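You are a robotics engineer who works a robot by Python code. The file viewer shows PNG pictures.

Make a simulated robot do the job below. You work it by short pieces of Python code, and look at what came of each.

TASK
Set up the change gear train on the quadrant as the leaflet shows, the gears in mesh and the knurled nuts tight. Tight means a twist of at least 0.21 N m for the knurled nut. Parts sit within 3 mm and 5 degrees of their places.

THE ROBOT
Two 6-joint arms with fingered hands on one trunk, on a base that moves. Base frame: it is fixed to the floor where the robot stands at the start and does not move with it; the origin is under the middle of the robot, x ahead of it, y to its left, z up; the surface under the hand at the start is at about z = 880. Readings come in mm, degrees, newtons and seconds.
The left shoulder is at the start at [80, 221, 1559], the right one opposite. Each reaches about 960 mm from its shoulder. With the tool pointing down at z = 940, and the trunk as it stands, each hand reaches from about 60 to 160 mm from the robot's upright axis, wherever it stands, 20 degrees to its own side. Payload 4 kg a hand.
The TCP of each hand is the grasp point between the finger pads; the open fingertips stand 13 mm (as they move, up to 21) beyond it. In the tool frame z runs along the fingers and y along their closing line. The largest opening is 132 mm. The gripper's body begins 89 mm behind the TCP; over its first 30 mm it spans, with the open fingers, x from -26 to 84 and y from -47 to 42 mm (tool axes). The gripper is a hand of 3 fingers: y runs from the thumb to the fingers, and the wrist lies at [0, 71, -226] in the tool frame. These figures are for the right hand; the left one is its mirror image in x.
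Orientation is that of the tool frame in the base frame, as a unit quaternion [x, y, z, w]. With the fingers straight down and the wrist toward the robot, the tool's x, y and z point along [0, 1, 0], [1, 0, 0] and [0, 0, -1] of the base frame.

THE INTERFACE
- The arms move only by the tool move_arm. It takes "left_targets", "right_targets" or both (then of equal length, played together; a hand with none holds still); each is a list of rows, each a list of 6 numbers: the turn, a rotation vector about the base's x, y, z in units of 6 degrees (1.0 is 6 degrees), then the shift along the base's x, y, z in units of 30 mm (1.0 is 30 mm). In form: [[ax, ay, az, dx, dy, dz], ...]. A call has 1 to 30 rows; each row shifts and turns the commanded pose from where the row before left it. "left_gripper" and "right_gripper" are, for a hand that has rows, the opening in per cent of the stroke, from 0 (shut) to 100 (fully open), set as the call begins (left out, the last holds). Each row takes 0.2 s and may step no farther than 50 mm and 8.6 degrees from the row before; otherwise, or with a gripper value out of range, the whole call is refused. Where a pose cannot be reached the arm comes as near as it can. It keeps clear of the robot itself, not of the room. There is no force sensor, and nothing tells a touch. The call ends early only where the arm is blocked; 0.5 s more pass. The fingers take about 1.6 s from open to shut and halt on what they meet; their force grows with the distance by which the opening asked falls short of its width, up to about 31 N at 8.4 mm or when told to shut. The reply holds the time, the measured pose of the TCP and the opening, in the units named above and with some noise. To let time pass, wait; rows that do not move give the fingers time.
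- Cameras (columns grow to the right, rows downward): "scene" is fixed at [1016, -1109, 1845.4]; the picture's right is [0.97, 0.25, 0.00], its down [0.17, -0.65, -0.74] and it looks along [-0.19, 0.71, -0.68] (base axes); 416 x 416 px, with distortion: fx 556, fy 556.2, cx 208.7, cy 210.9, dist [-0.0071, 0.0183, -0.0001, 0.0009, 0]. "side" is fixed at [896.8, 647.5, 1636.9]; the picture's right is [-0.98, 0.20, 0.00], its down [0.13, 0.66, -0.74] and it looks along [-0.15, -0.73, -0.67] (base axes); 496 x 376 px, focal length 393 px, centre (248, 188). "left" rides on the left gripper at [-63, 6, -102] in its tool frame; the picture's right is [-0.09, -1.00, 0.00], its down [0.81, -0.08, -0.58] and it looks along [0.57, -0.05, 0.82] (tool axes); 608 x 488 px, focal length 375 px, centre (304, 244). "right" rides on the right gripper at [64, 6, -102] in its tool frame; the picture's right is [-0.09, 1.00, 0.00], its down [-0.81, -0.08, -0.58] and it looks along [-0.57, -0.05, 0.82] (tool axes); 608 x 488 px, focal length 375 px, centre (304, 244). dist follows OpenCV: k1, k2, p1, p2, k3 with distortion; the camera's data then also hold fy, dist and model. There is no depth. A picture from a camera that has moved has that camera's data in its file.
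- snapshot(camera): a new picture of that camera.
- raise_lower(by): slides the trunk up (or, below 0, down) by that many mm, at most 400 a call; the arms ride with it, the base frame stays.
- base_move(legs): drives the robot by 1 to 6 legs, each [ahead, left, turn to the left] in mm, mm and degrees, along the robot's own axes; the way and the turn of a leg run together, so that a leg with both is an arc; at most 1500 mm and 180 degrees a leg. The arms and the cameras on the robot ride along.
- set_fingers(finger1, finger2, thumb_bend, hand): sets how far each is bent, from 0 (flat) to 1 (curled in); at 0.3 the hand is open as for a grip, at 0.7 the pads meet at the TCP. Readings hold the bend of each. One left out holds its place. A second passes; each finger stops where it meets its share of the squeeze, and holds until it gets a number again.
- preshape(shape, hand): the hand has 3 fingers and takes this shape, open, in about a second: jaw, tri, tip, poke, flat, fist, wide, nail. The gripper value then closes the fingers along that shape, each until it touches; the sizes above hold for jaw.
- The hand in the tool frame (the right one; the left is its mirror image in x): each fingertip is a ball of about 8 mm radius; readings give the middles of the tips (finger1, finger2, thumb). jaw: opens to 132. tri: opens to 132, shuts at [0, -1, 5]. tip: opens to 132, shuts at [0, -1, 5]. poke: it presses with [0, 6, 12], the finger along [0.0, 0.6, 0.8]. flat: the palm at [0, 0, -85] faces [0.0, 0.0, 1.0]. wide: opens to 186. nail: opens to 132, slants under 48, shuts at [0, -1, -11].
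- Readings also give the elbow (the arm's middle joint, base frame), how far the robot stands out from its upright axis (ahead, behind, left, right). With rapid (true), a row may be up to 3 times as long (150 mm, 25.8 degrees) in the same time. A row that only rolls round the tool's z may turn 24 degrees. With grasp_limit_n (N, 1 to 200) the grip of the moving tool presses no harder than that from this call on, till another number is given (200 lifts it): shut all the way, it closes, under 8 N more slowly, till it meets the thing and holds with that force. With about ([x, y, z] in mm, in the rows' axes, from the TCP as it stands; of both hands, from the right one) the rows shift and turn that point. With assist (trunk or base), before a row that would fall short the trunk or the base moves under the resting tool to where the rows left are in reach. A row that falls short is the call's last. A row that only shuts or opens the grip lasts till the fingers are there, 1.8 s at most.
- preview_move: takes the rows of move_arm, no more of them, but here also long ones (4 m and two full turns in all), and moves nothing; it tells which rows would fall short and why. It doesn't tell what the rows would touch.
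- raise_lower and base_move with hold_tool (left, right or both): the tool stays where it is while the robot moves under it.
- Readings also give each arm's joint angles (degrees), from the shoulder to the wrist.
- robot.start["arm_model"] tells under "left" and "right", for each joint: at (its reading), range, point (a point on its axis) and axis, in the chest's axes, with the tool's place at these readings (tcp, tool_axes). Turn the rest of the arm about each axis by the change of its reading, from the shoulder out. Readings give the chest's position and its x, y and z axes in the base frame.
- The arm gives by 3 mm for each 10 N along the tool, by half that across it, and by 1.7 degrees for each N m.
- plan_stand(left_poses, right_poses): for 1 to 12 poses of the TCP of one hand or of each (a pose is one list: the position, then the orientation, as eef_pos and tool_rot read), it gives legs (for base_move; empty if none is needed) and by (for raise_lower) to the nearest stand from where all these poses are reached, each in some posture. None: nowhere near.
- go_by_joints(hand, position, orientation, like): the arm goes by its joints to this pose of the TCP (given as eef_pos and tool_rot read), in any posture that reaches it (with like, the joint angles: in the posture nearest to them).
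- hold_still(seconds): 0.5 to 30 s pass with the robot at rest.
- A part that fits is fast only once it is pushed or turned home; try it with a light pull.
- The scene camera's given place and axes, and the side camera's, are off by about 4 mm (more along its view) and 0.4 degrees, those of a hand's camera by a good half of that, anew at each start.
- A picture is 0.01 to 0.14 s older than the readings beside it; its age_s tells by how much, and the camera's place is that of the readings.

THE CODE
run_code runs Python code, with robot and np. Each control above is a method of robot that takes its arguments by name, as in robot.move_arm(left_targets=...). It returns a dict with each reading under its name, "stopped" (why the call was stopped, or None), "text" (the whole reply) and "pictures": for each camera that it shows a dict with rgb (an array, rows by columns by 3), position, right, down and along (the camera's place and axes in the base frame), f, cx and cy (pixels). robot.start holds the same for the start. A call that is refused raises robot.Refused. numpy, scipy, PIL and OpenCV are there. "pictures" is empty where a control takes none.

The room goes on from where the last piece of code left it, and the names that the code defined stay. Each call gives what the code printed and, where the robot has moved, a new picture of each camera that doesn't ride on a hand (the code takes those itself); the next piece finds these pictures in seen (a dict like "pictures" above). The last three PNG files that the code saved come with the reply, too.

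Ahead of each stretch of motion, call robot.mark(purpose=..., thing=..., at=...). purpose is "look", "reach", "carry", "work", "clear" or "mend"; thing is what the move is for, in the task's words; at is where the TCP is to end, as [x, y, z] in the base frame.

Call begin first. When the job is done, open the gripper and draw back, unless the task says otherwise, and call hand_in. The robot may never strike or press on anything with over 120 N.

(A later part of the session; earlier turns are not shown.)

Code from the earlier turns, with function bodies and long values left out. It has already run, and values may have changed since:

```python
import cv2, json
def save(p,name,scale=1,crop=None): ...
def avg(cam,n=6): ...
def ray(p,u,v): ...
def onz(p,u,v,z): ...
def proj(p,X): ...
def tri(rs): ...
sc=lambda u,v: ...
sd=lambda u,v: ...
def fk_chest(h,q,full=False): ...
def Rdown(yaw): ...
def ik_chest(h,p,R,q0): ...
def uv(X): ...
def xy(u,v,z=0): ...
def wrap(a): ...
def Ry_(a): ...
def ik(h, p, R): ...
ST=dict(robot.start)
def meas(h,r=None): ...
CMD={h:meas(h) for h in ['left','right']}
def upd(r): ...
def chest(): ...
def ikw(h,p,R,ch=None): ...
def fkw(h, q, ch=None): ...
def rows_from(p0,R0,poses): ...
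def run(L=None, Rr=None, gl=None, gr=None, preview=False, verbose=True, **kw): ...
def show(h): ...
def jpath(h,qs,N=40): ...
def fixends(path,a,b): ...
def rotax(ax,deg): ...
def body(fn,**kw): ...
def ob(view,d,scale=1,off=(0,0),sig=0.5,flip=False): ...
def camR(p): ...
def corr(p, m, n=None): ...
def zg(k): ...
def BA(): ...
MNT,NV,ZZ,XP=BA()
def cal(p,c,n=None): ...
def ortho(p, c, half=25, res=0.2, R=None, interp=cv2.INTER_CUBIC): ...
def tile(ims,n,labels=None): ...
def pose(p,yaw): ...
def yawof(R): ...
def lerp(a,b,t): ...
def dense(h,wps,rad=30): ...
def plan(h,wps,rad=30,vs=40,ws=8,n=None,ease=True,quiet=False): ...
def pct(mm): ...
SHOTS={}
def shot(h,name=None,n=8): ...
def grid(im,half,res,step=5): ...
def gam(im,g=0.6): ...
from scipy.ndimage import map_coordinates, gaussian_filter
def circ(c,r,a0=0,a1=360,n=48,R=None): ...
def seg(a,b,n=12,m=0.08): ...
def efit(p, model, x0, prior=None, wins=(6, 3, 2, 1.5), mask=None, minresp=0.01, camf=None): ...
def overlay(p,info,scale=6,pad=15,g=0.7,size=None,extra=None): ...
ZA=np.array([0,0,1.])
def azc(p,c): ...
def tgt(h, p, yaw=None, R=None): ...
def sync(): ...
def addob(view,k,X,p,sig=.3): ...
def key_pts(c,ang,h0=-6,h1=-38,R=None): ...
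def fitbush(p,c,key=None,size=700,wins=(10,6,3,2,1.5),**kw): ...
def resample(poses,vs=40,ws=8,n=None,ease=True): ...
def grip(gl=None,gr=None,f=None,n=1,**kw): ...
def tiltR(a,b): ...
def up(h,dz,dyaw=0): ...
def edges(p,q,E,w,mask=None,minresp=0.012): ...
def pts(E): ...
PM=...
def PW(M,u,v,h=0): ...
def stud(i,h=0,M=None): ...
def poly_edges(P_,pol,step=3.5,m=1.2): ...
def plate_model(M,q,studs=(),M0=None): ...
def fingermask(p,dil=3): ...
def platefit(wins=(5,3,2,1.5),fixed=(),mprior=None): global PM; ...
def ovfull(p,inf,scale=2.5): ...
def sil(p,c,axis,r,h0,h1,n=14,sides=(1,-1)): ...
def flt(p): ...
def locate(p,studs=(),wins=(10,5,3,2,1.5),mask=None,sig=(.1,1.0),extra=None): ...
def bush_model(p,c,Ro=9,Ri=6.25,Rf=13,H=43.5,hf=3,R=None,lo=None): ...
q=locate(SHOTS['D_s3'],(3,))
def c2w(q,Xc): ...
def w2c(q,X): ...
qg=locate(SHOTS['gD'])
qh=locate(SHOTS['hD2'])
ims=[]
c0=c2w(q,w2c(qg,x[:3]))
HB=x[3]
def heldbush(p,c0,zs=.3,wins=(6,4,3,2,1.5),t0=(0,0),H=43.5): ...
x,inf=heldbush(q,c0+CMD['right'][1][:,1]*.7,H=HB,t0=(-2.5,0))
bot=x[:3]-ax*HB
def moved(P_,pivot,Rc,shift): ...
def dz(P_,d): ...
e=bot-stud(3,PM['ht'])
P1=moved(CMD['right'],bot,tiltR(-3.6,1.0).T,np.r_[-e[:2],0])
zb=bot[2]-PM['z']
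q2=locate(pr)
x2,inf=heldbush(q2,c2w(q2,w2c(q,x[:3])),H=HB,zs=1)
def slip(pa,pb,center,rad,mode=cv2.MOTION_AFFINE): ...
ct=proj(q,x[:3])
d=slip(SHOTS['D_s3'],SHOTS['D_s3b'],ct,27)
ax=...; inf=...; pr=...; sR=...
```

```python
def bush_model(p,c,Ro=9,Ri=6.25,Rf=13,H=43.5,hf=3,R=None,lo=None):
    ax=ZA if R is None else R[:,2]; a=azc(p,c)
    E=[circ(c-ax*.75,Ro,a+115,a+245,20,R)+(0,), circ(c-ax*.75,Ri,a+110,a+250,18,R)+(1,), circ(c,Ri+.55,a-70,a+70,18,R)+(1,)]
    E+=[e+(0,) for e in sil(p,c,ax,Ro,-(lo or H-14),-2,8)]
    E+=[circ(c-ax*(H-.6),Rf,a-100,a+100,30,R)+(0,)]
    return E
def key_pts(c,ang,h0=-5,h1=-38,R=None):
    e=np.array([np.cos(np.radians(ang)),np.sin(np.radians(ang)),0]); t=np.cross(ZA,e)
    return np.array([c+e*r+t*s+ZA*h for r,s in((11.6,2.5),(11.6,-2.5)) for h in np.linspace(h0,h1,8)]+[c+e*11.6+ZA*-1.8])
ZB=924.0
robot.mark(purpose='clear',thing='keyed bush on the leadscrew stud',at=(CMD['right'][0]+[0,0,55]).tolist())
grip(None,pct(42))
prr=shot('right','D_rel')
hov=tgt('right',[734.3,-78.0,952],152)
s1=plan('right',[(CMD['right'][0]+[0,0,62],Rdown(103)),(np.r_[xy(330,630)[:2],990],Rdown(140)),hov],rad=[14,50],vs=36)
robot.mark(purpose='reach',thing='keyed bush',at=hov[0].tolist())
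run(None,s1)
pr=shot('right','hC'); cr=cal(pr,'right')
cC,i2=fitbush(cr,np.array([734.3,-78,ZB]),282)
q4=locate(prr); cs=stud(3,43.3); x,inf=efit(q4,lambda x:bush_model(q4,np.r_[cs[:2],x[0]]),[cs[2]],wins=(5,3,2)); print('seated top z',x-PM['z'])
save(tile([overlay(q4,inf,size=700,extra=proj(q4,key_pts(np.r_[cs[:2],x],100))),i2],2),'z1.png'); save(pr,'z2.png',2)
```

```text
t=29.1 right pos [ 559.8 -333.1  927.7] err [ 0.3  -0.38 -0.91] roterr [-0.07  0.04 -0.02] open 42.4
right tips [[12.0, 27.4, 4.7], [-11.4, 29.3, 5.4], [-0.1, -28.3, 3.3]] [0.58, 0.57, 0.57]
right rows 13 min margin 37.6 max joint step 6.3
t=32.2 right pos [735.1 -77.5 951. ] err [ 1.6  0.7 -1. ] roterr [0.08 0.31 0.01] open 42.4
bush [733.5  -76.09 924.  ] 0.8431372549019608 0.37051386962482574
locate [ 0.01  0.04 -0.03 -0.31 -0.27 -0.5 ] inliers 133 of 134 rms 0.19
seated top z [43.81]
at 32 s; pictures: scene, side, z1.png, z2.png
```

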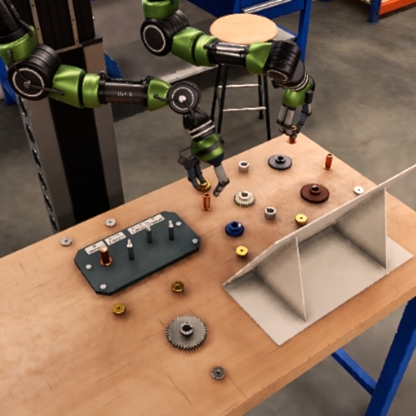

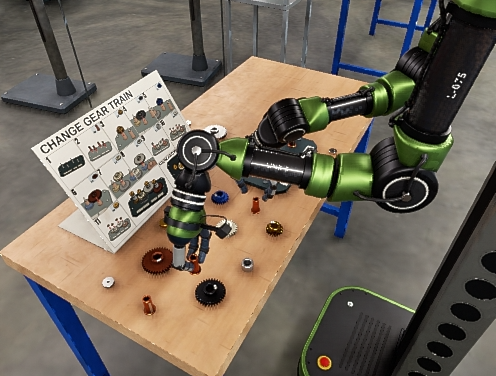

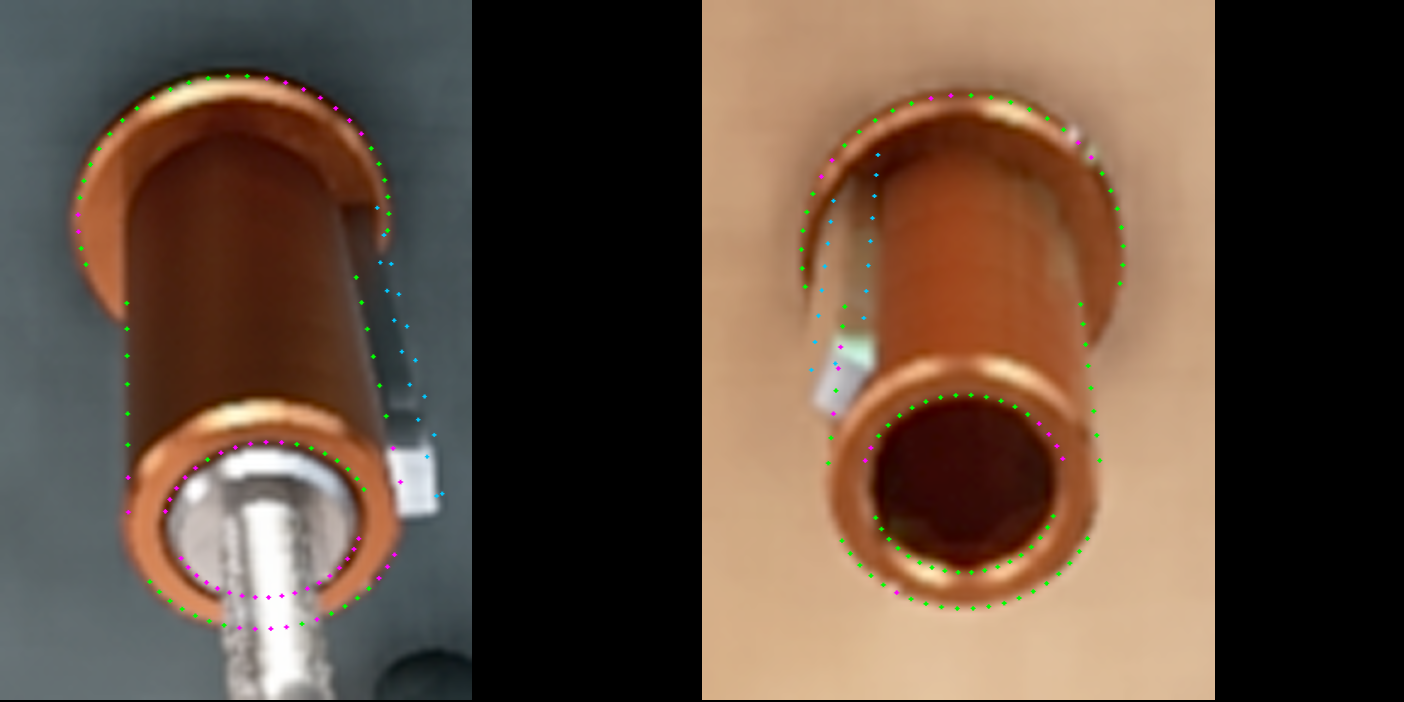

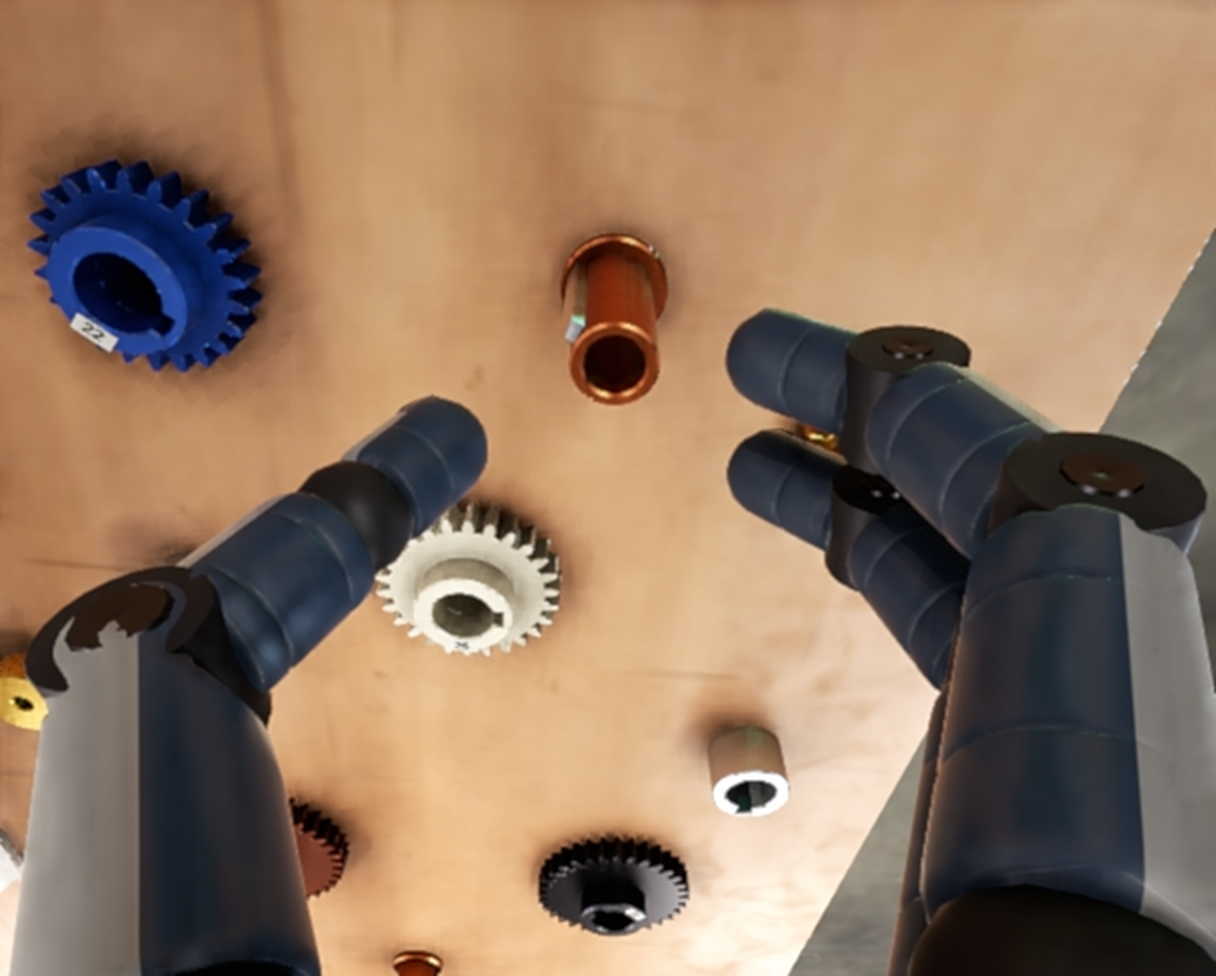

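```python
NOM={'left':np.array([-63.5,6,-102.]),'right':np.array([63.5,6,-102.])}
def tcp_of(q):
    # TCP place implied by a calibrated (and perhaps plate-located) picture
    h=q['hand']; R=q['cmd'][1]; return q['position']-camR(q)@MNT[h][3:6]-R@NOM[h]
def intool(q,X): return q['cmd'][1].T@(X-tcp_of(q))
x0_,inf=heldbush(q,c0+q['cmd'][1][:,1]*.7,H=43.5,t0=(-2.5,0)); ax=tiltR(*x0_[3:5])[:,2]
print('held D at ball level',intool(q,x0_[:3]-ax*15),'before',intool(qg,np.array([603.86,-121.79,909])))
def rel(q,X,yaw=None,R=None,tool=(0,0,0)):
    # command putting the tool point `tool` at X, X as seen in picture q
    R=Rdown(yaw) if R is None else R
    return (q['cmd'][0]+(np.asarray(X)-R@np.array(tool,float)-tcp_of(q)),R)
g=rel(cr,cC+[0,0,-11],152,tool=(1,1.0,0)); print(g[0])
robot.mark(purpose='reach',thing='keyed bush',at=g[0].tolist())
run(None,plan('right',[g],vs=14))
pg=shot('right','gC'); cg=cal(pg,'right'); cC2,i1=fitbush(cg,cC,284); print(intool(cg,cC2))
if np.abs(intool(cg,cC2)[:2]-[1,1]).max()<2.5:
    grip(None,0,f=12)
    pc=shot('right','cC'); cc=cal(pc,'right'); x,inf=heldbush(cc,cC2); print(x,inf['frac'],intool(cc,x[:3]))
    save(tile([i1,overlay(cc,inf,size=700)],2),'z1.png')
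```

```text
held D at ball level [-1.65  2.4   6.25] before [-1.55  2.16  5.94]
[731.93 -77.51 911.59]
right rows 4 min margin 38.3 max joint step 3.0
t=33.7 right pos [732.2 -76.7 910.6] err [ 0.27  0.81 -0.99] roterr [0.14 0.22 0.01] open 42.4
bush [732.84 -77.54 924.  ] 0.5784313725490197 0.294324692568225
[  2.63   0.29 -12.69]
t=35.6 right pos [732.1 -77.  910.4] err [ 0.17  0.51 -1.19] roterr [0.08 0.31 0.01] open 7.5
right tips [[11.3, 12.4, 5.4], [-12.0, 10.5, 5.0], [-0.2, -12.1, 3.4]] [0.67, 0.69, 0.67]
[734.49 -75.06 919.06   2.55   0.98] 0.30392156862745096 [-0.56  0.01 -7.84]
at 36 s; pictures: scene, side, z1.png
```

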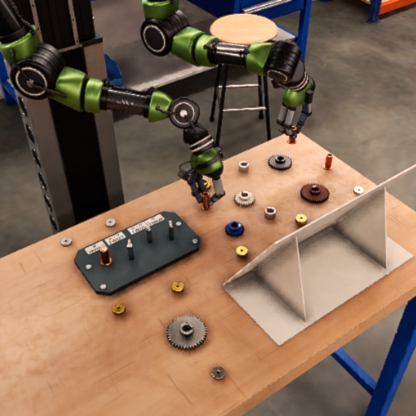

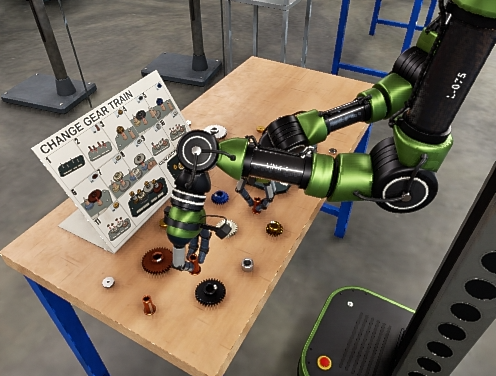

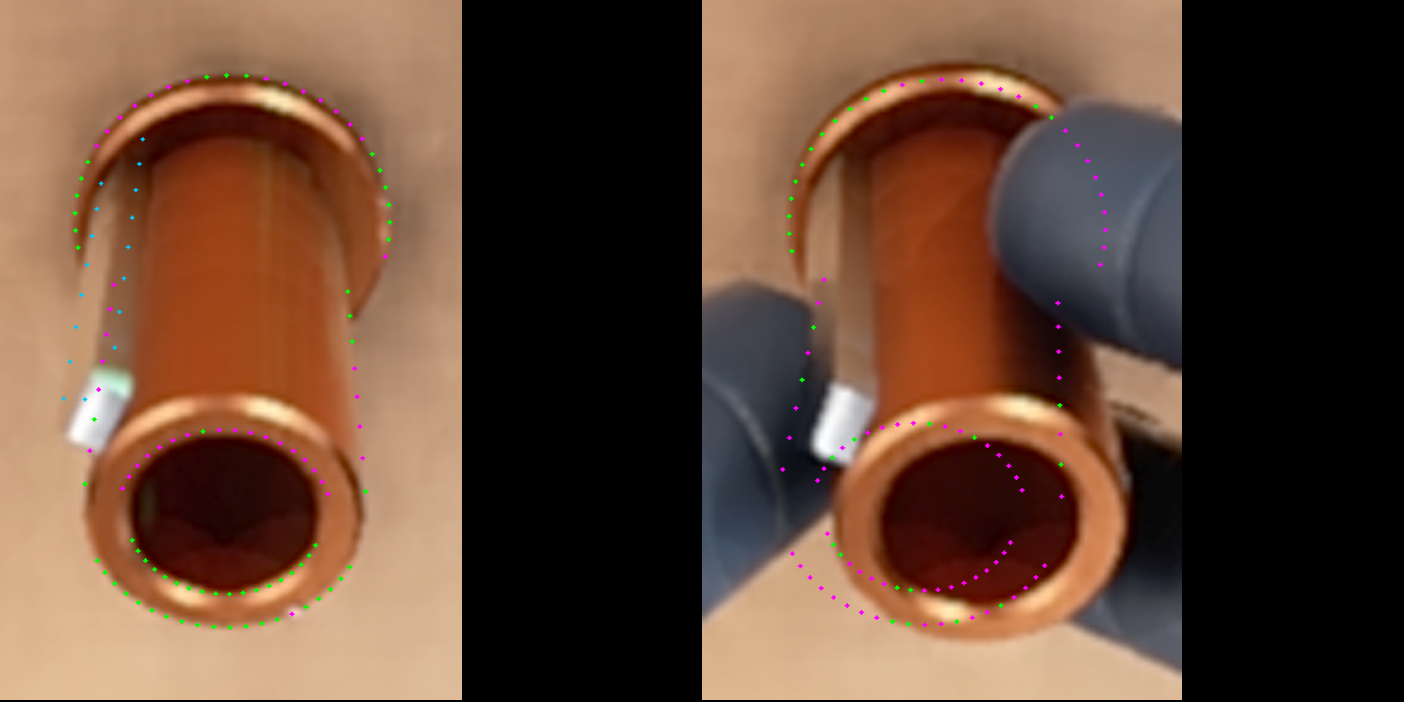

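```python
def darkblob(p,u0,rad=35,thr=None):
    g=gaussian_filter(p['rgb'][...,0].astype(np.float32),1.0); x0,y0=int(u0[0]-rad),int(u0[1]-rad); sub=g[y0:y0+2*rad,x0:x0+2*rad]
    # dark disc ringed by bright copper
    best=None
    yy,xx=np.mgrid[-32:33,-32:33]; d=np.hypot(xx/1.0,yy/0.84); K=(d<16)*-1./(d<16).sum()+((d>22)&(d<27))*1./((d>22)&(d<27)).sum()
    r=cv2.filter2D(g,-1,K.astype(np.float32))[y0:y0+2*rad,x0:x0+2*rad]; j=np.unravel_index(r.argmax(),r.shape); return np.array([x0+j[1],y0+j[0]],float)
def heldbush2(q,ztop,H=43.3):
    T=tcp_of(q); u=darkblob(q,proj(q,np.r_[T[:2],ztop])); c=onz(q,u[0],u[1],ztop); y=q['cmd'][1][:,1]; t=np.cross(ZA,y)*3.5; best=None
    for k in (0,1,1.8):
        x,inf=efit(q,lambda x:bush_model(q,np.r_[x[:2],ztop],H=H,R=tiltR(*x[2:4]),Ri=6.1),np.r_[c[:2],t[:2]*k],wins=(4,3,2,1.5),prior=np.array([3,3,4,4]),mask=fingermask(q,2))
        if best is None or inf['frac']>best[1]['frac']: best=(x,inf)
    x,inf=best; top=np.r_[x[:2],ztop]; ax=tiltR(*x[2:4])[:,2]; print('held bush top',top,'tilt',x[2:],'tilt in tool',q['cmd'][1].T@ax*57.3,'frac',round(inf['frac'],2),'in tool',intool(q,top))
    return top,x[2:],top-ax*H,inf
top,tl,bot,inf=heldbush2(cc,923.3); i0=overlay(cc,inf,size=700); TOPC=w2c(cc,top)
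# carry: bottom of the bush 7 mm over the stud tip, upright
Pc=moved(CMD['right'],bot,rotax(ZA,150-152)@tiltR(*tl).T,np.zeros(3)); sh=stud(0,PM['ht']+7)-bot; hov=(Pc[0]+sh,Pc[1])
s1=plan('right',[up('right',60),(hov[0]*.6+CMD['right'][0]*.4+[0,0,42],hov[1]),dz(hov,6),hov],rad=[25,30,5],vs=32)
robot.mark(purpose='carry',thing='keyed bush onto the spindle stud',at=hov[0].tolist())
print([ (p-CMD['right'][0]).round() for p,R in s1])
run(None,s1)
pr=shot('right','C_s0'); q=locate(pr)
top,tl,bot,inf=heldbush2(q,c2w(q,TOPC)[2]); print('bottom - tip',bot-stud(0,PM['ht']))
save(tile([i0,overlay(q,inf,size=700,pad=30)],2),'z1.png'); save(ovfull(pr,q['inf'],2),'z2.png')
```

```text
held bush top [730.23 -74.42 923.3 ] tilt [-0.48 -2.46] tilt in tool [  0.73   2.39 -57.25] frac 0.75 in tool [  0.87   4.06 -12.09]
right rows 10 min margin 13.8 max joint step 6.1
[array([-0.,  0., 14.]), array([-0., -1., 43.]), array([ -5., -16.,  65.]), array([-13., -41.,  75.]), array([-21., -67.,  84.]), array([-30., -93.,  90.]), array([ -38., -120.,   91.]), array([ -44., -138.,   90.]), array([ -47., -146.,   87.]), array([ -47., -146.,   83.])]
t=38.0 right pos [ 687.3 -224.2  995.1] err [ 2.03 -0.19  0.21] roterr [ 0.16 -0.03 -0.  ] open 7.3
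locate [ 0.02 -0.02  0.05  0.13  0.24 -0.65] inliers 73 of 74 rms 0.17
held bush top [ 684.19 -223.46 1007.54] tilt [ 3.26 -0.03] tilt in tool [  3.57   0.79 -57.18] frac 0.35 in tool [  2.44   3.08 -12.49]
bottom - tip [ 0.02 -0.02  7.92]
at 38 s; pictures: scene, side, z1.png, z2.png
```

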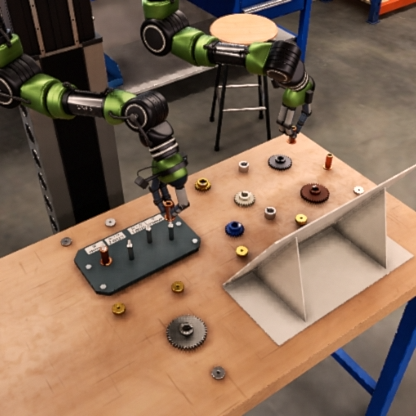

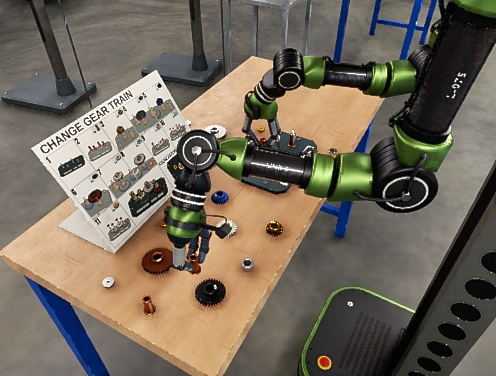

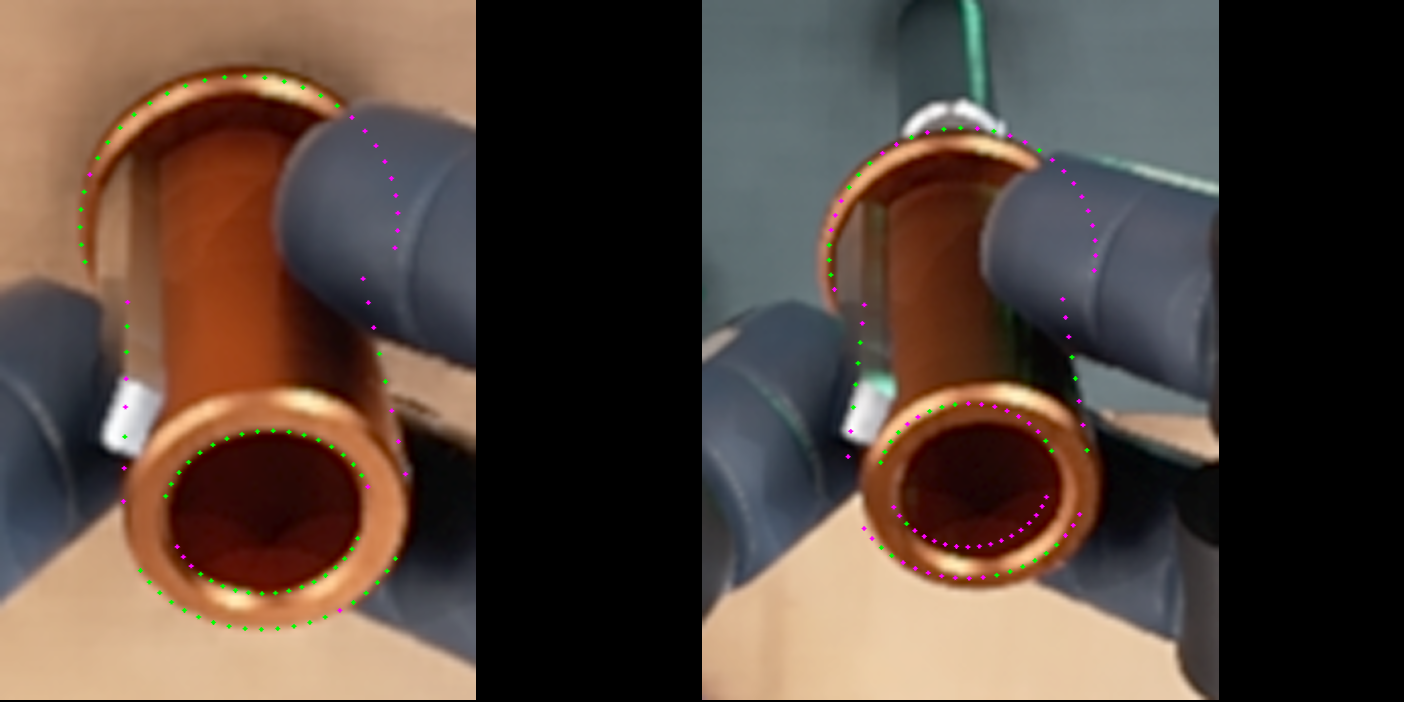

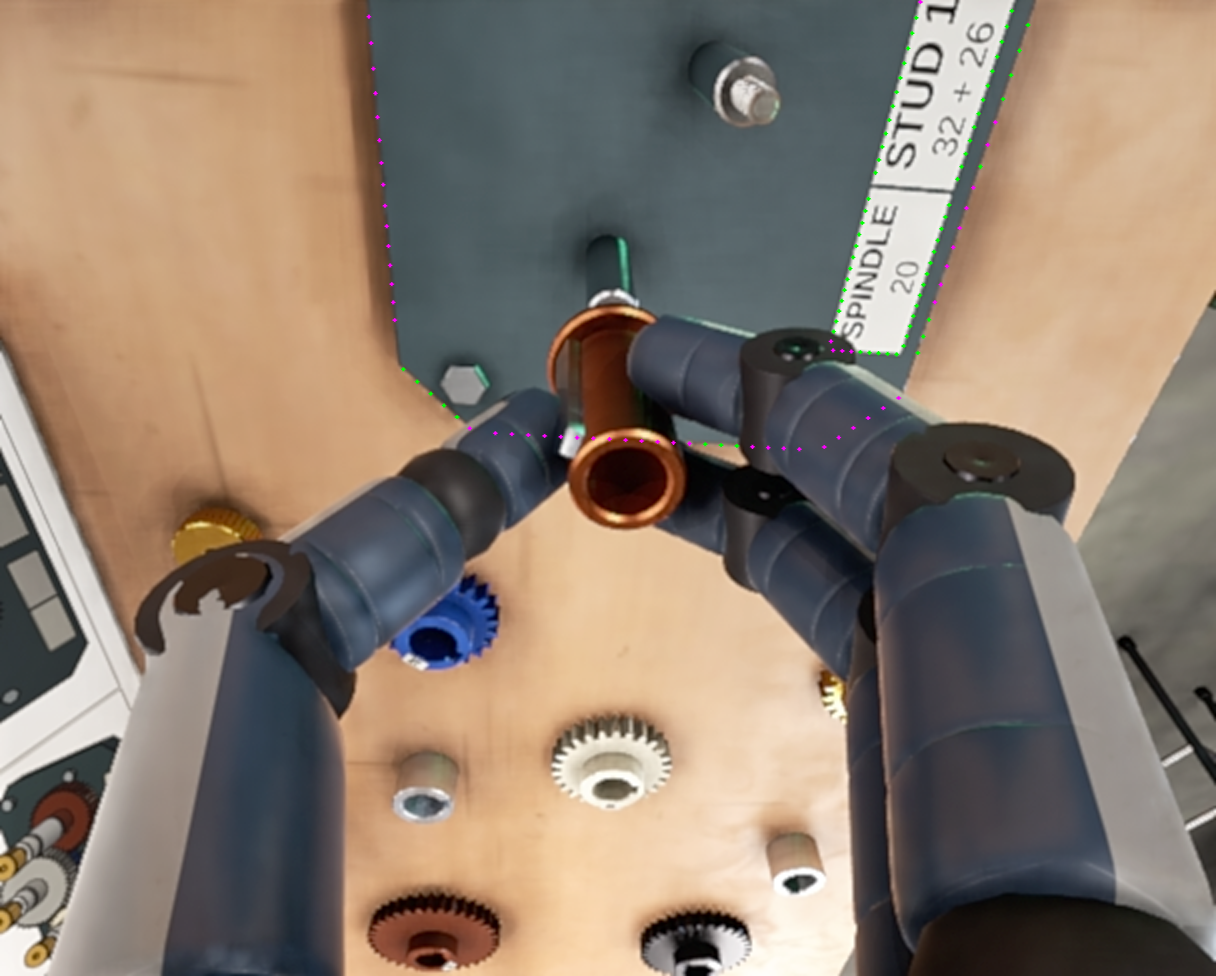

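```python
def edges(p,q,E,w,mask=None,minresp=0.012):
    F=flt(p); H,W=F.shape[:2]
    Pp=np.concatenate([e[0] for e in E]); T=np.concatenate([e[1] for e in E]); pol=np.concatenate([np.full(len(e[0]),e[2]) for e in E])
    u=proj(q,Pp); t=proj(q,Pp+T*.05)-u; t/=np.linalg.norm(t,axis=1,keepdims=True); front=((Pp-q['position'])@q['along'])>20
    nrm=np.stack([-t[:,1],t[:,0]],1); s=np.arange(-w-.5,w+.51,.25); prof=0
    for k in (-1,0,1):
        Q=u[:,None]+nrm[:,None]*s[None,:,None]+t[:,None]*k*.8
        prof=prof+np.stack([map_coordinates(F[...,c],[Q[...,1],Q[...,0]],order=1,mode='nearest') for c in range(3)],-1)/3
    g=prof[:,4:]-prof[:,:-4]; s=s[2:-2]
    G=np.where(pol[:,None]==0,np.linalg.norm(g,axis=2)/1.73,np.where(pol[:,None]==3,g[...,0],g.mean(2)*np.sign(pol[:,None]))); Gw=G*np.exp(-.5*(s/(w*1.2))**2)
    i=Gw.argmax(1); ok=(i>0)&(i<len(s)-1); i=np.clip(i,1,len(s)-2); ar=np.arange(len(i))
    a,b,c=G[ar,i-1],G[ar,i],G[ar,i+1]; d=s[i]+np.clip(.25*.5*(a-c)/np.minimum(a-2*b+c,-1e-9),-.4,.4)
    ok&=front&(b>np.where(pol==-2,.07,np.where(pol==3,.04,minresp)))&(u[:,0]>3)&(u[:,0]<W-4)&(u[:,1]>3)&(u[:,1]<H-4)
    if mask is not None: ok&=~mask[np.clip(u[:,1].round().astype(int),0,H-1),np.clip(u[:,0].round().astype(int),0,W-1)]
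    return u+nrm*d[:,None],nrm,np.sqrt(np.clip(b/0.06,0.05,1))*ok
_pm=plate_model
def plate_model(M,q,studs=(),M0=None): return [(a,b,3 if c==2 else c) for a,b,c in _pm(M,q,studs,M0)]
def heldbush3(q,topc,axc,H=43.3,wins=(2.5,2,1.5)):
    c=c2w(q,topc); a=camR(q)@axc; t=np.degrees([-a[1],a[0]])
    x,inf=efit(q,lambda x:bush_model(q,np.r_[x[:2],c[2]],H=H,R=tiltR(*x[2:4]),Ri=6.1),np.r_[c[:2],t],wins=wins,prior=np.array([1,1,1.5,1.5]),mask=fingermask(q,2))
    top=np.r_[x[:2],c[2]]; ax=tiltR(*x[2:4])[:,2]; print('held bush top',top,'tilt',x[2:],'change',x-np.r_[c[:2],t],'frac',round(inf['frac'],2))
    return top,x[2:],top-ax*H,inf
AXC=camR(cc).T@tiltR(-.48,-2.46)[:,2]
q=locate(pr,(0,1))
print(slip(SHOTS['cC'],pr,proj(cc,c2w(cc,TOPC)),26))
top,tl,bot,inf=heldbush3(q,TOPC,AXC); print('bottom - tip',bot-stud(0,PM['ht']))
save(tile([overlay(q,inf,size=700,pad=30),overlay(q,dict(u=q['inf']['u'][-120:],inl=q['inf']['inl'][-120:]),size=700)],2),'z1.png')
```

```text
locate [ 0.05 -0.09  0.02 -0.18  0.14 -0.75] inliers 170 of 197 rms 0.25
(array([ 0.52, -1.94]), 1.0005180835723877, 0.934)
held bush top [ 683.94 -221.7  1007.51] tilt [ 1.08 -1.63] change [-0.59 -0.34  0.82 -1.23] frac 0.72
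bottom - tip [0.98 0.09 7.84]
at 38 s; pictures: z1.png
```

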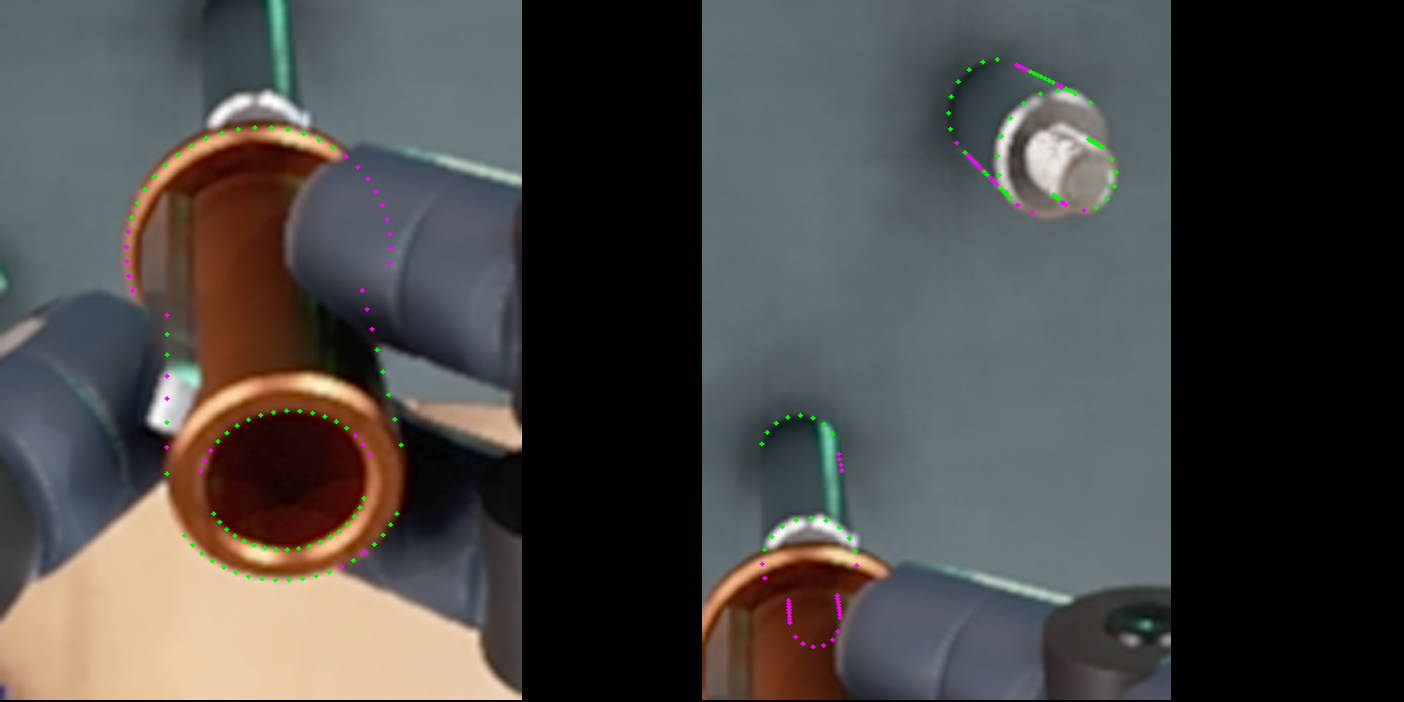

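```python
def insert_bush(h,i,bot,tl,extra=1.2):
    e=bot-stud(i,PM['ht']); P1=moved(CMD[h],bot,tiltR(*tl).T,np.r_[-e[:2],0]); zb=bot[2]-PM['z']
    hs=[zb-3,zb-9,53,48,44.5,41,36,28,19,11,5,1.5,-extra,-extra]
    s=[lerp(CMD[h],dz(P1,-3),.6)]+[dz(P1,-(zb-k)) for k in hs[1:]]
    robot.mark(purpose='carry',thing='keyed bush onto its stud',at=s[-1][0].tolist())
    return run(*( (s,None) if h=='left' else (None,s)))
def seated(q,i,key,size=700):
    cs=stud(i,43.5); x,inf=efit(q,lambda x:bush_model(q,np.r_[cs[:2],x[0]],H=43.3)[3:],[cs[2]],wins=(6,3,2),mask=fingermask(q,2)); print('top above plate',x-PM['z'])
    return overlay(q,inf,size=size,pad=40,extra=proj(q,key_pts(np.r_[cs[:2],x],key)))
insert_bush('right',0,bot,tl)
pr=shot('right','C_in'); q=locate(pr); print(ST['right_fingertips'])
save(seated(q,0,282),'z1.png')
```

```text
t=41.0 right pos [ 687.2 -222.6  924. ] err [2.04 0.92 0.61] roterr [ 0.29 -0.48 -0.08] open 7.1
locate [ 0.05  0.    0.04  0.31  1.21 -0.32] inliers 81 of 81 rms 0.18
[[12.2, 13.7, 6.6], [-11.6, 7.2, 4.0], [0.8, -11.3, 3.1]]
top above plate [37.5]
at 41 s; pictures: scene, side, z1.png
```

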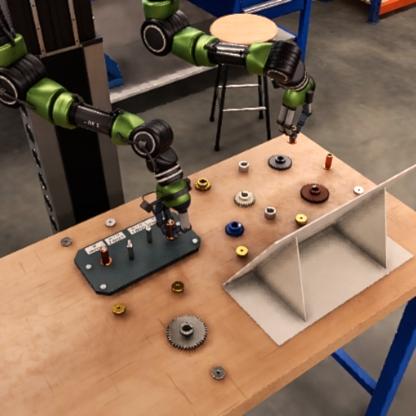

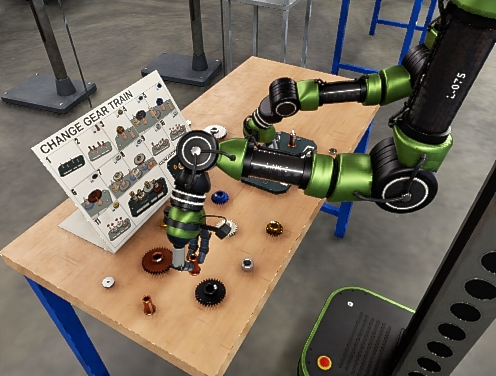

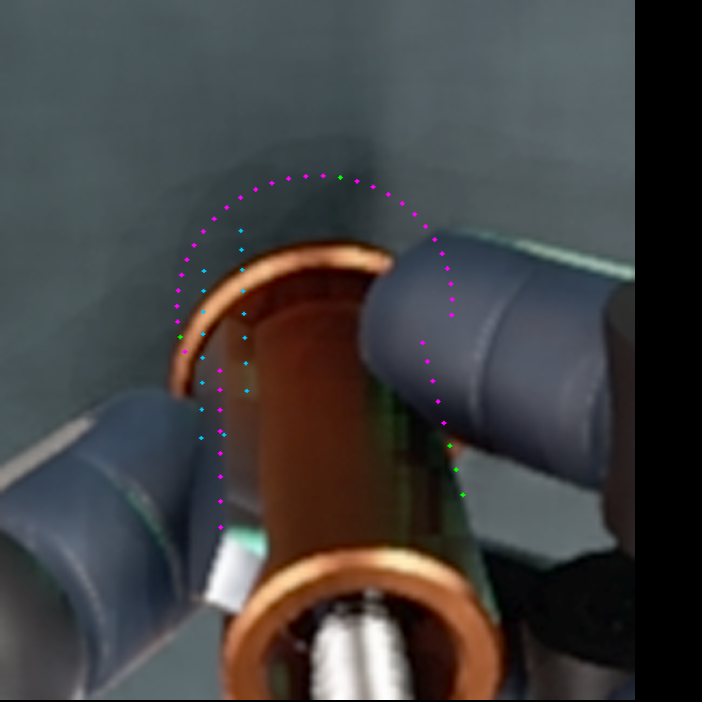

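```python
ims=[]
cs=stud(0,0)
x,inf=efit(q,lambda x:bush_model(q,np.r_[cs[:2]+x[1:3],x[0]],H=43.3,Ri=6.1),[PM['z']+52,0,0],wins=(6,3,2),prior=np.array([10,.3,.3]),mask=fingermask(q,2)); print(x[0]-PM['z'],x,inf['frac'])
save(np.concatenate([overlay(q,inf,size=800,pad=40),cv2.resize(pr['rgb'],(1000,802))],1),'z1.png')
```

```text
45.30428727339199 [939.2    1.34   3.77] 0.3627450980392157
at 41 s; pictures: z1.png
```

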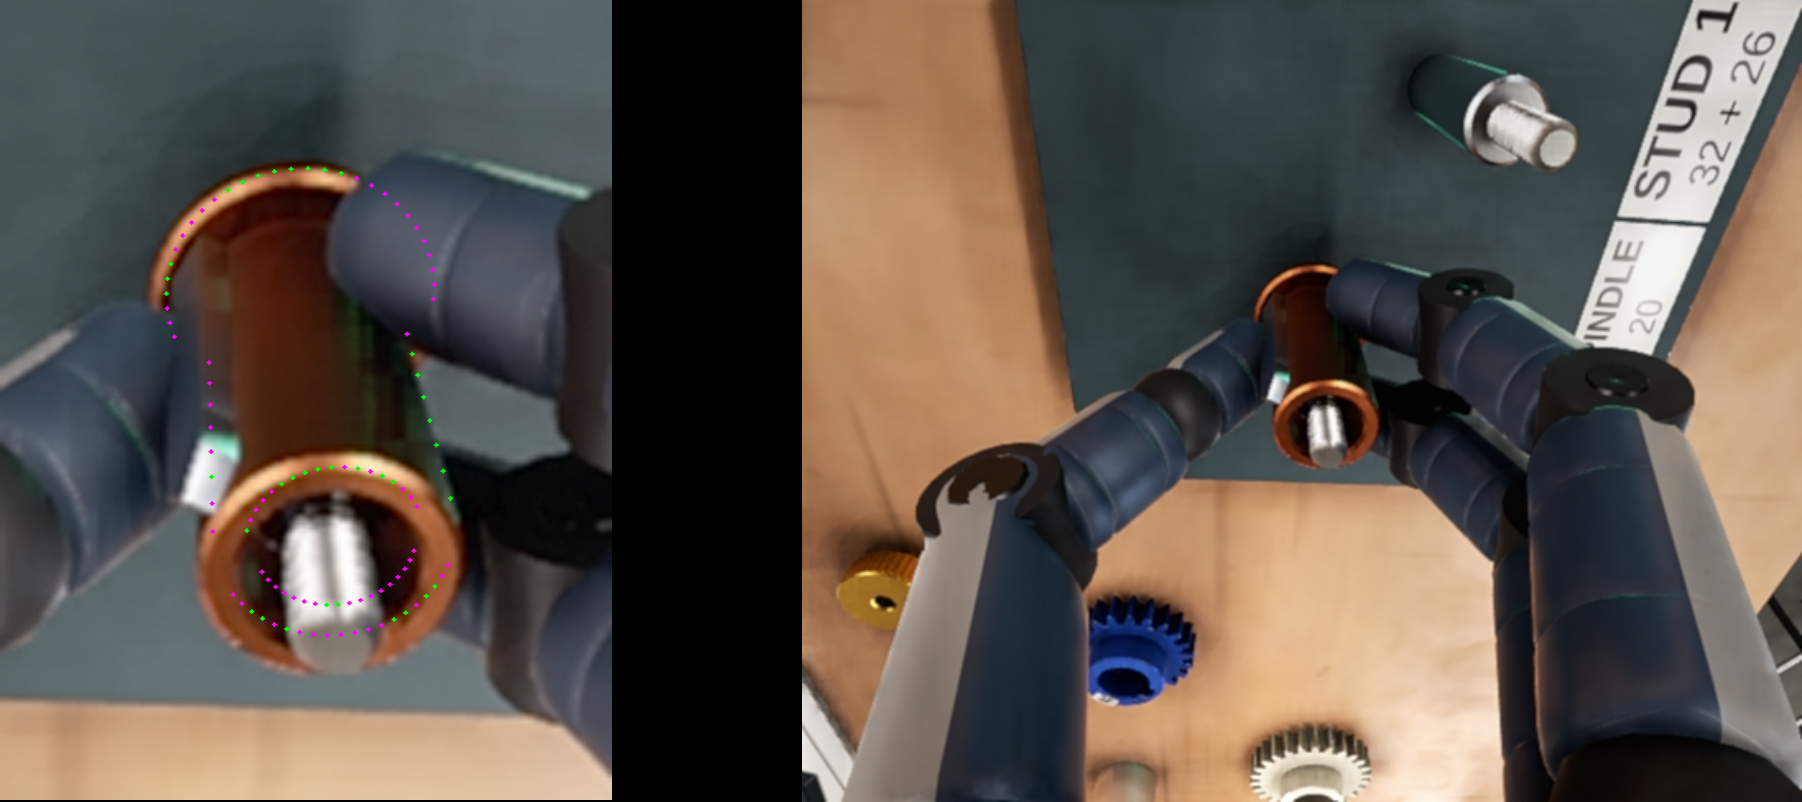

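```python
def zscan(q,model,zs,mask=None,w=1.5):
    out=[]
    for z in zs:
        E=model(z); T=edges(q,q,E,w,mask); r=((proj(q,pts(E))-T[0])*T[1]).sum(1); out.append((T[2]**2*np.exp(-.5*(r/.6)**2)).sum())
    return np.array(out)
def bushtop(q,i,zs=np.arange(41,66,.25)):
    s=zscan(q,lambda z:bush_model(q,stud(i,z),H=43.3,Ri=6.1),zs,fingermask(q,2)); z=zs[s.argmax()]; print('bush top above plate',z,'score',round(s.max(),1),'median',round(np.median(s),1)); return z
zt=bushtop(q,0)
if 48<zt<58:
    d=zt-43.5+1; P2=CMD['right']
    run(None,[dz(P2,-d*k) for k in (.25,.55,.85,1,1)])
    pr=shot('right','C_in2'); q=locate(pr); zt=bushtop(q,0); print(ST['right_fingertips'])
    E=bush_model(q,stud(0,zt),H=43.3,Ri=6.1); u=proj(q,pts(E)); save(overlay(q,dict(u=u,inl=np.ones(len(u),bool)),size=800,pad=40),'z1.png')
```

```text
bush top above plate 54.75 score 42.5 median 12.7
t=42.2 right pos [ 688.  -222.9  912.5] err [2.84 0.62 1.36] roterr [ 0.24 -0.38 -0.07] open 7.2
locate [ 0.04 -0.03  0.01  0.78  0.33 -0.37] inliers 74 of 76 rms 0.19
bush top above plate 43.5 score 32.6 median 10.7
[[12.2, 13.7, 6.6], [-11.6, 7.2, 4.0], [0.8, -11.3, 3.1]]
at 42 s; pictures: scene, side, z1.png
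```

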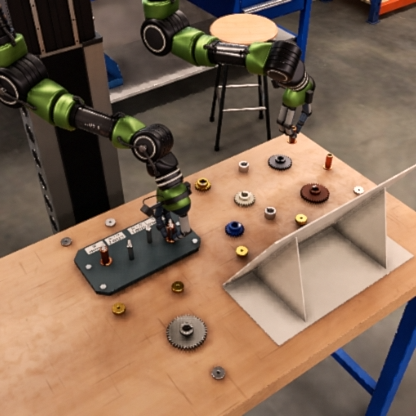

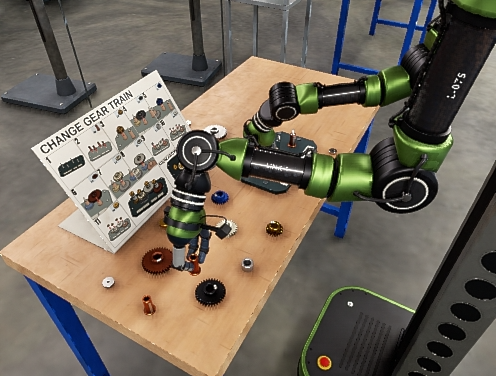

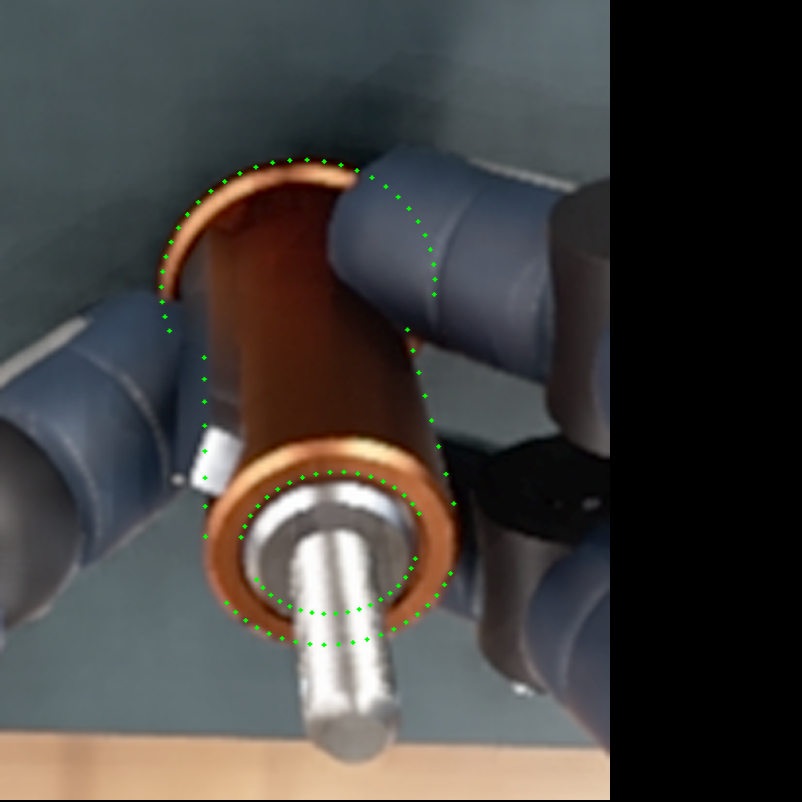

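```python
for nm,st in [('D_s3',3),('D_s3b',3),('D_s3c',3),('D_rel',3),('C_s0',0),('C_in',0),('C_in2',0)]:
    qq=locate(SHOTS[nm]); T=tcp_of(qq); R=qq['cmd'][1]
    # stud axis at the height of the fingertip balls, in the tool frame
    X=stud(st,0); X[2]=T[2]-5
    print('   ',nm,'tcp-cmd',T-qq['cmd'][0],'reading-cmd',meas('right',qq['st'])[0]-qq['cmd'][0],'stud in tool',intool(qq,X),'tips',np.array(qq['st']['right_fingertips'])[:,1],qq['st']['right_joint angles'])
```

```text
locate [-0.01 -0.05 -0.07  0.46 -0.39  0.38] inliers 240 of 241 rms 0.13
    D_s3 tcp-cmd [ 0.5 -0.4 -2.2] reading-cmd [ 0.57 -1.1  -3.4 ] stud in tool [ 0.8  -0.42  5.  ] tips [ 10.7  10.7 -13.2] [-17.6, -4.9, 0.0, 103.3, -33.4, -76.0, -121.8]
locate [-0.03 -0.    0.04 -1.48 -0.16 -1.02] inliers 225 of 229 rms 0.14
    D_s3b tcp-cmd [ 1.17 -0.29  0.93] reading-cmd [ 0.7  -0.48 -0.11] stud in tool [-1.07  2.79  5.21] tips [ 10.7  10.7 -13.2] [-14.6, -4.5, 0.0, 97.9, -29.6, -70.9, -121.8]
locate [-0.02 -0.02 -0.    0.22 -0.38 -0.03] inliers 202 of 203 rms 0.2
    D_s3c tcp-cmd [1.47 0.79 0.72] reading-cmd [ 1.4   0.12 -1.11] stud in tool [-0.59  1.78  5.13] tips [ 10.6  10.7 -13.2] [-14.9, -4.0, 0.0, 91.6, -30.9, -66.0, -118.4]
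locate [-0.    0.03 -0.03 -0.3  -0.24 -0.52] inliers 146 of 149 rms 0.21
    D_rel tcp-cmd [ 0.45  0.73 -0.18] reading-cmd [ 0.3  -0.38 -0.91] stud in tool [-1.61  1.65  5.15] tips [ 27.4  29.3 -28.3] [-14.8, -4.1, 0.0, 91.6, -30.9, -65.9, -118.4]
locate [ 0.01 -0.03  0.05  0.14  0.45 -0.86] inliers 88 of 90 rms 0.17
    C_s0 tcp-cmd [ 2.28  1.46 -0.2 ] reading-cmd [ 2.03 -0.19  0.21] stud in tool [0.25 3.48 5.15] tips [ 12.4  10.  -12.3] [-31.4, 4.6, 0.0, 93.0, -14.2, -62.4, -157.4]
locate [ 0.05  0.    0.04  0.31  1.21 -0.32] inliers 81 of 81 rms 0.18
    C_in tcp-cmd [3.21 1.88 0.48] reading-cmd [2.04 0.92 0.61] stud in tool [1.29 3.66 5.28] tips [ 13.7   7.2 -11.3] [-32.2, 6.3, 0.0, 79.2, -17.9, -52.1, -152.9]
locate [ 0.04 -0.03  0.01  0.78  0.33 -0.37] inliers 74 of 76 rms 0.19
    C_in2 tcp-cmd [3.38 1.8  1.38] reading-cmd [2.84 0.62 1.36] stud in tool [1.3  3.85 5.29] tips [ 13.7   7.2 -11.3] [-32.2, 6.7, 0.0, 76.6, -18.3, -50.1, -152.2]
at 42 s; pictures: none, as the robot has not moved
```

```python
ca=cal(SHOTS['cA'],'left'); cw=cal(SHOTS['waitA'],'left')
g2=cal(SHOTS['gA2'],'left'); x,inf=efit(g2,lambda x:bush_model(g2,x[:3],H=x[3],Ri=6.25),[918.5,252.8,922,43.5],wins=(3,2,1.5),prior=np.array([5,5,5,1])); print('standing',x,inf['frac'],inf['rms'],intool(g2,x[:3])); i0=overlay(g2,inf,size=600); zA,HA=x[2],x[3]
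def heldbushL(q,c,t,H,wins=(3,2,1.5),zs=.01):
    x,inf=efit(q,lambda x:bush_model(q,x[:3],H=H,R=tiltR(*x[3:5]),Ri=6.25),np.r_[c,t],wins=wins,prior=np.array([2,2,zs,3,3]),mask=fingermask(q,2))
    ax=tiltR(*x[3:5])[:,2]; print('held bush top',x[:3],'tilt',x[3:],'tilt in tool',q['cmd'][1].T@ax*57.3,'frac',round(inf['frac'],2),round(inf['rms'],2),'in tool',intool(q,x[:3]))
    return x[:3],x[3:],x[:3]-ax*H,inf
u=darkblob(ca,proj(ca,np.array([920.8,247.6,924]))); top,tl,bot,inf=heldbushL(ca,onz(ca,*u,zA),(2.4,.8),HA); i1=overlay(ca,inf,size=600)
def carry_over(qa,top,tl,qb):
    a=camR(qb)@camR(qa).T@tiltR(*tl)[:,2]; return c2w(qb,w2c(qa,top)),np.degrees([-a[1],a[0]])
top,tl,bot,inf=heldbushL(cw,*carry_over(ca,top,tl,cw),HA); i2=overlay(cw,inf,size=600)
save(tile([i0,i1,i2],3),'z1.png'); HELD=(cw,top,tl,bot)
```

```text
standing [917.81 251.97 923.33  41.77] 0.8333333333333334 0.19444171841882518 [ 0.01 -0.56 -9.13]
held bush top [921.27 248.02 923.33] tilt [2.29 0.81] tilt in tool [ -0.93   2.24 -57.25] frac 0.68 0.28 in tool [-0.13  4.62 -9.13]
held bush top [ 910.62  144.97 1007.05] tilt [ 0.98 -1.79] tilt in tool [ -0.9    1.83 -57.26] frac 0.54 0.33 in tool [-0.49  4.77 -8.85]
at 42 s; pictures: z1.png
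```

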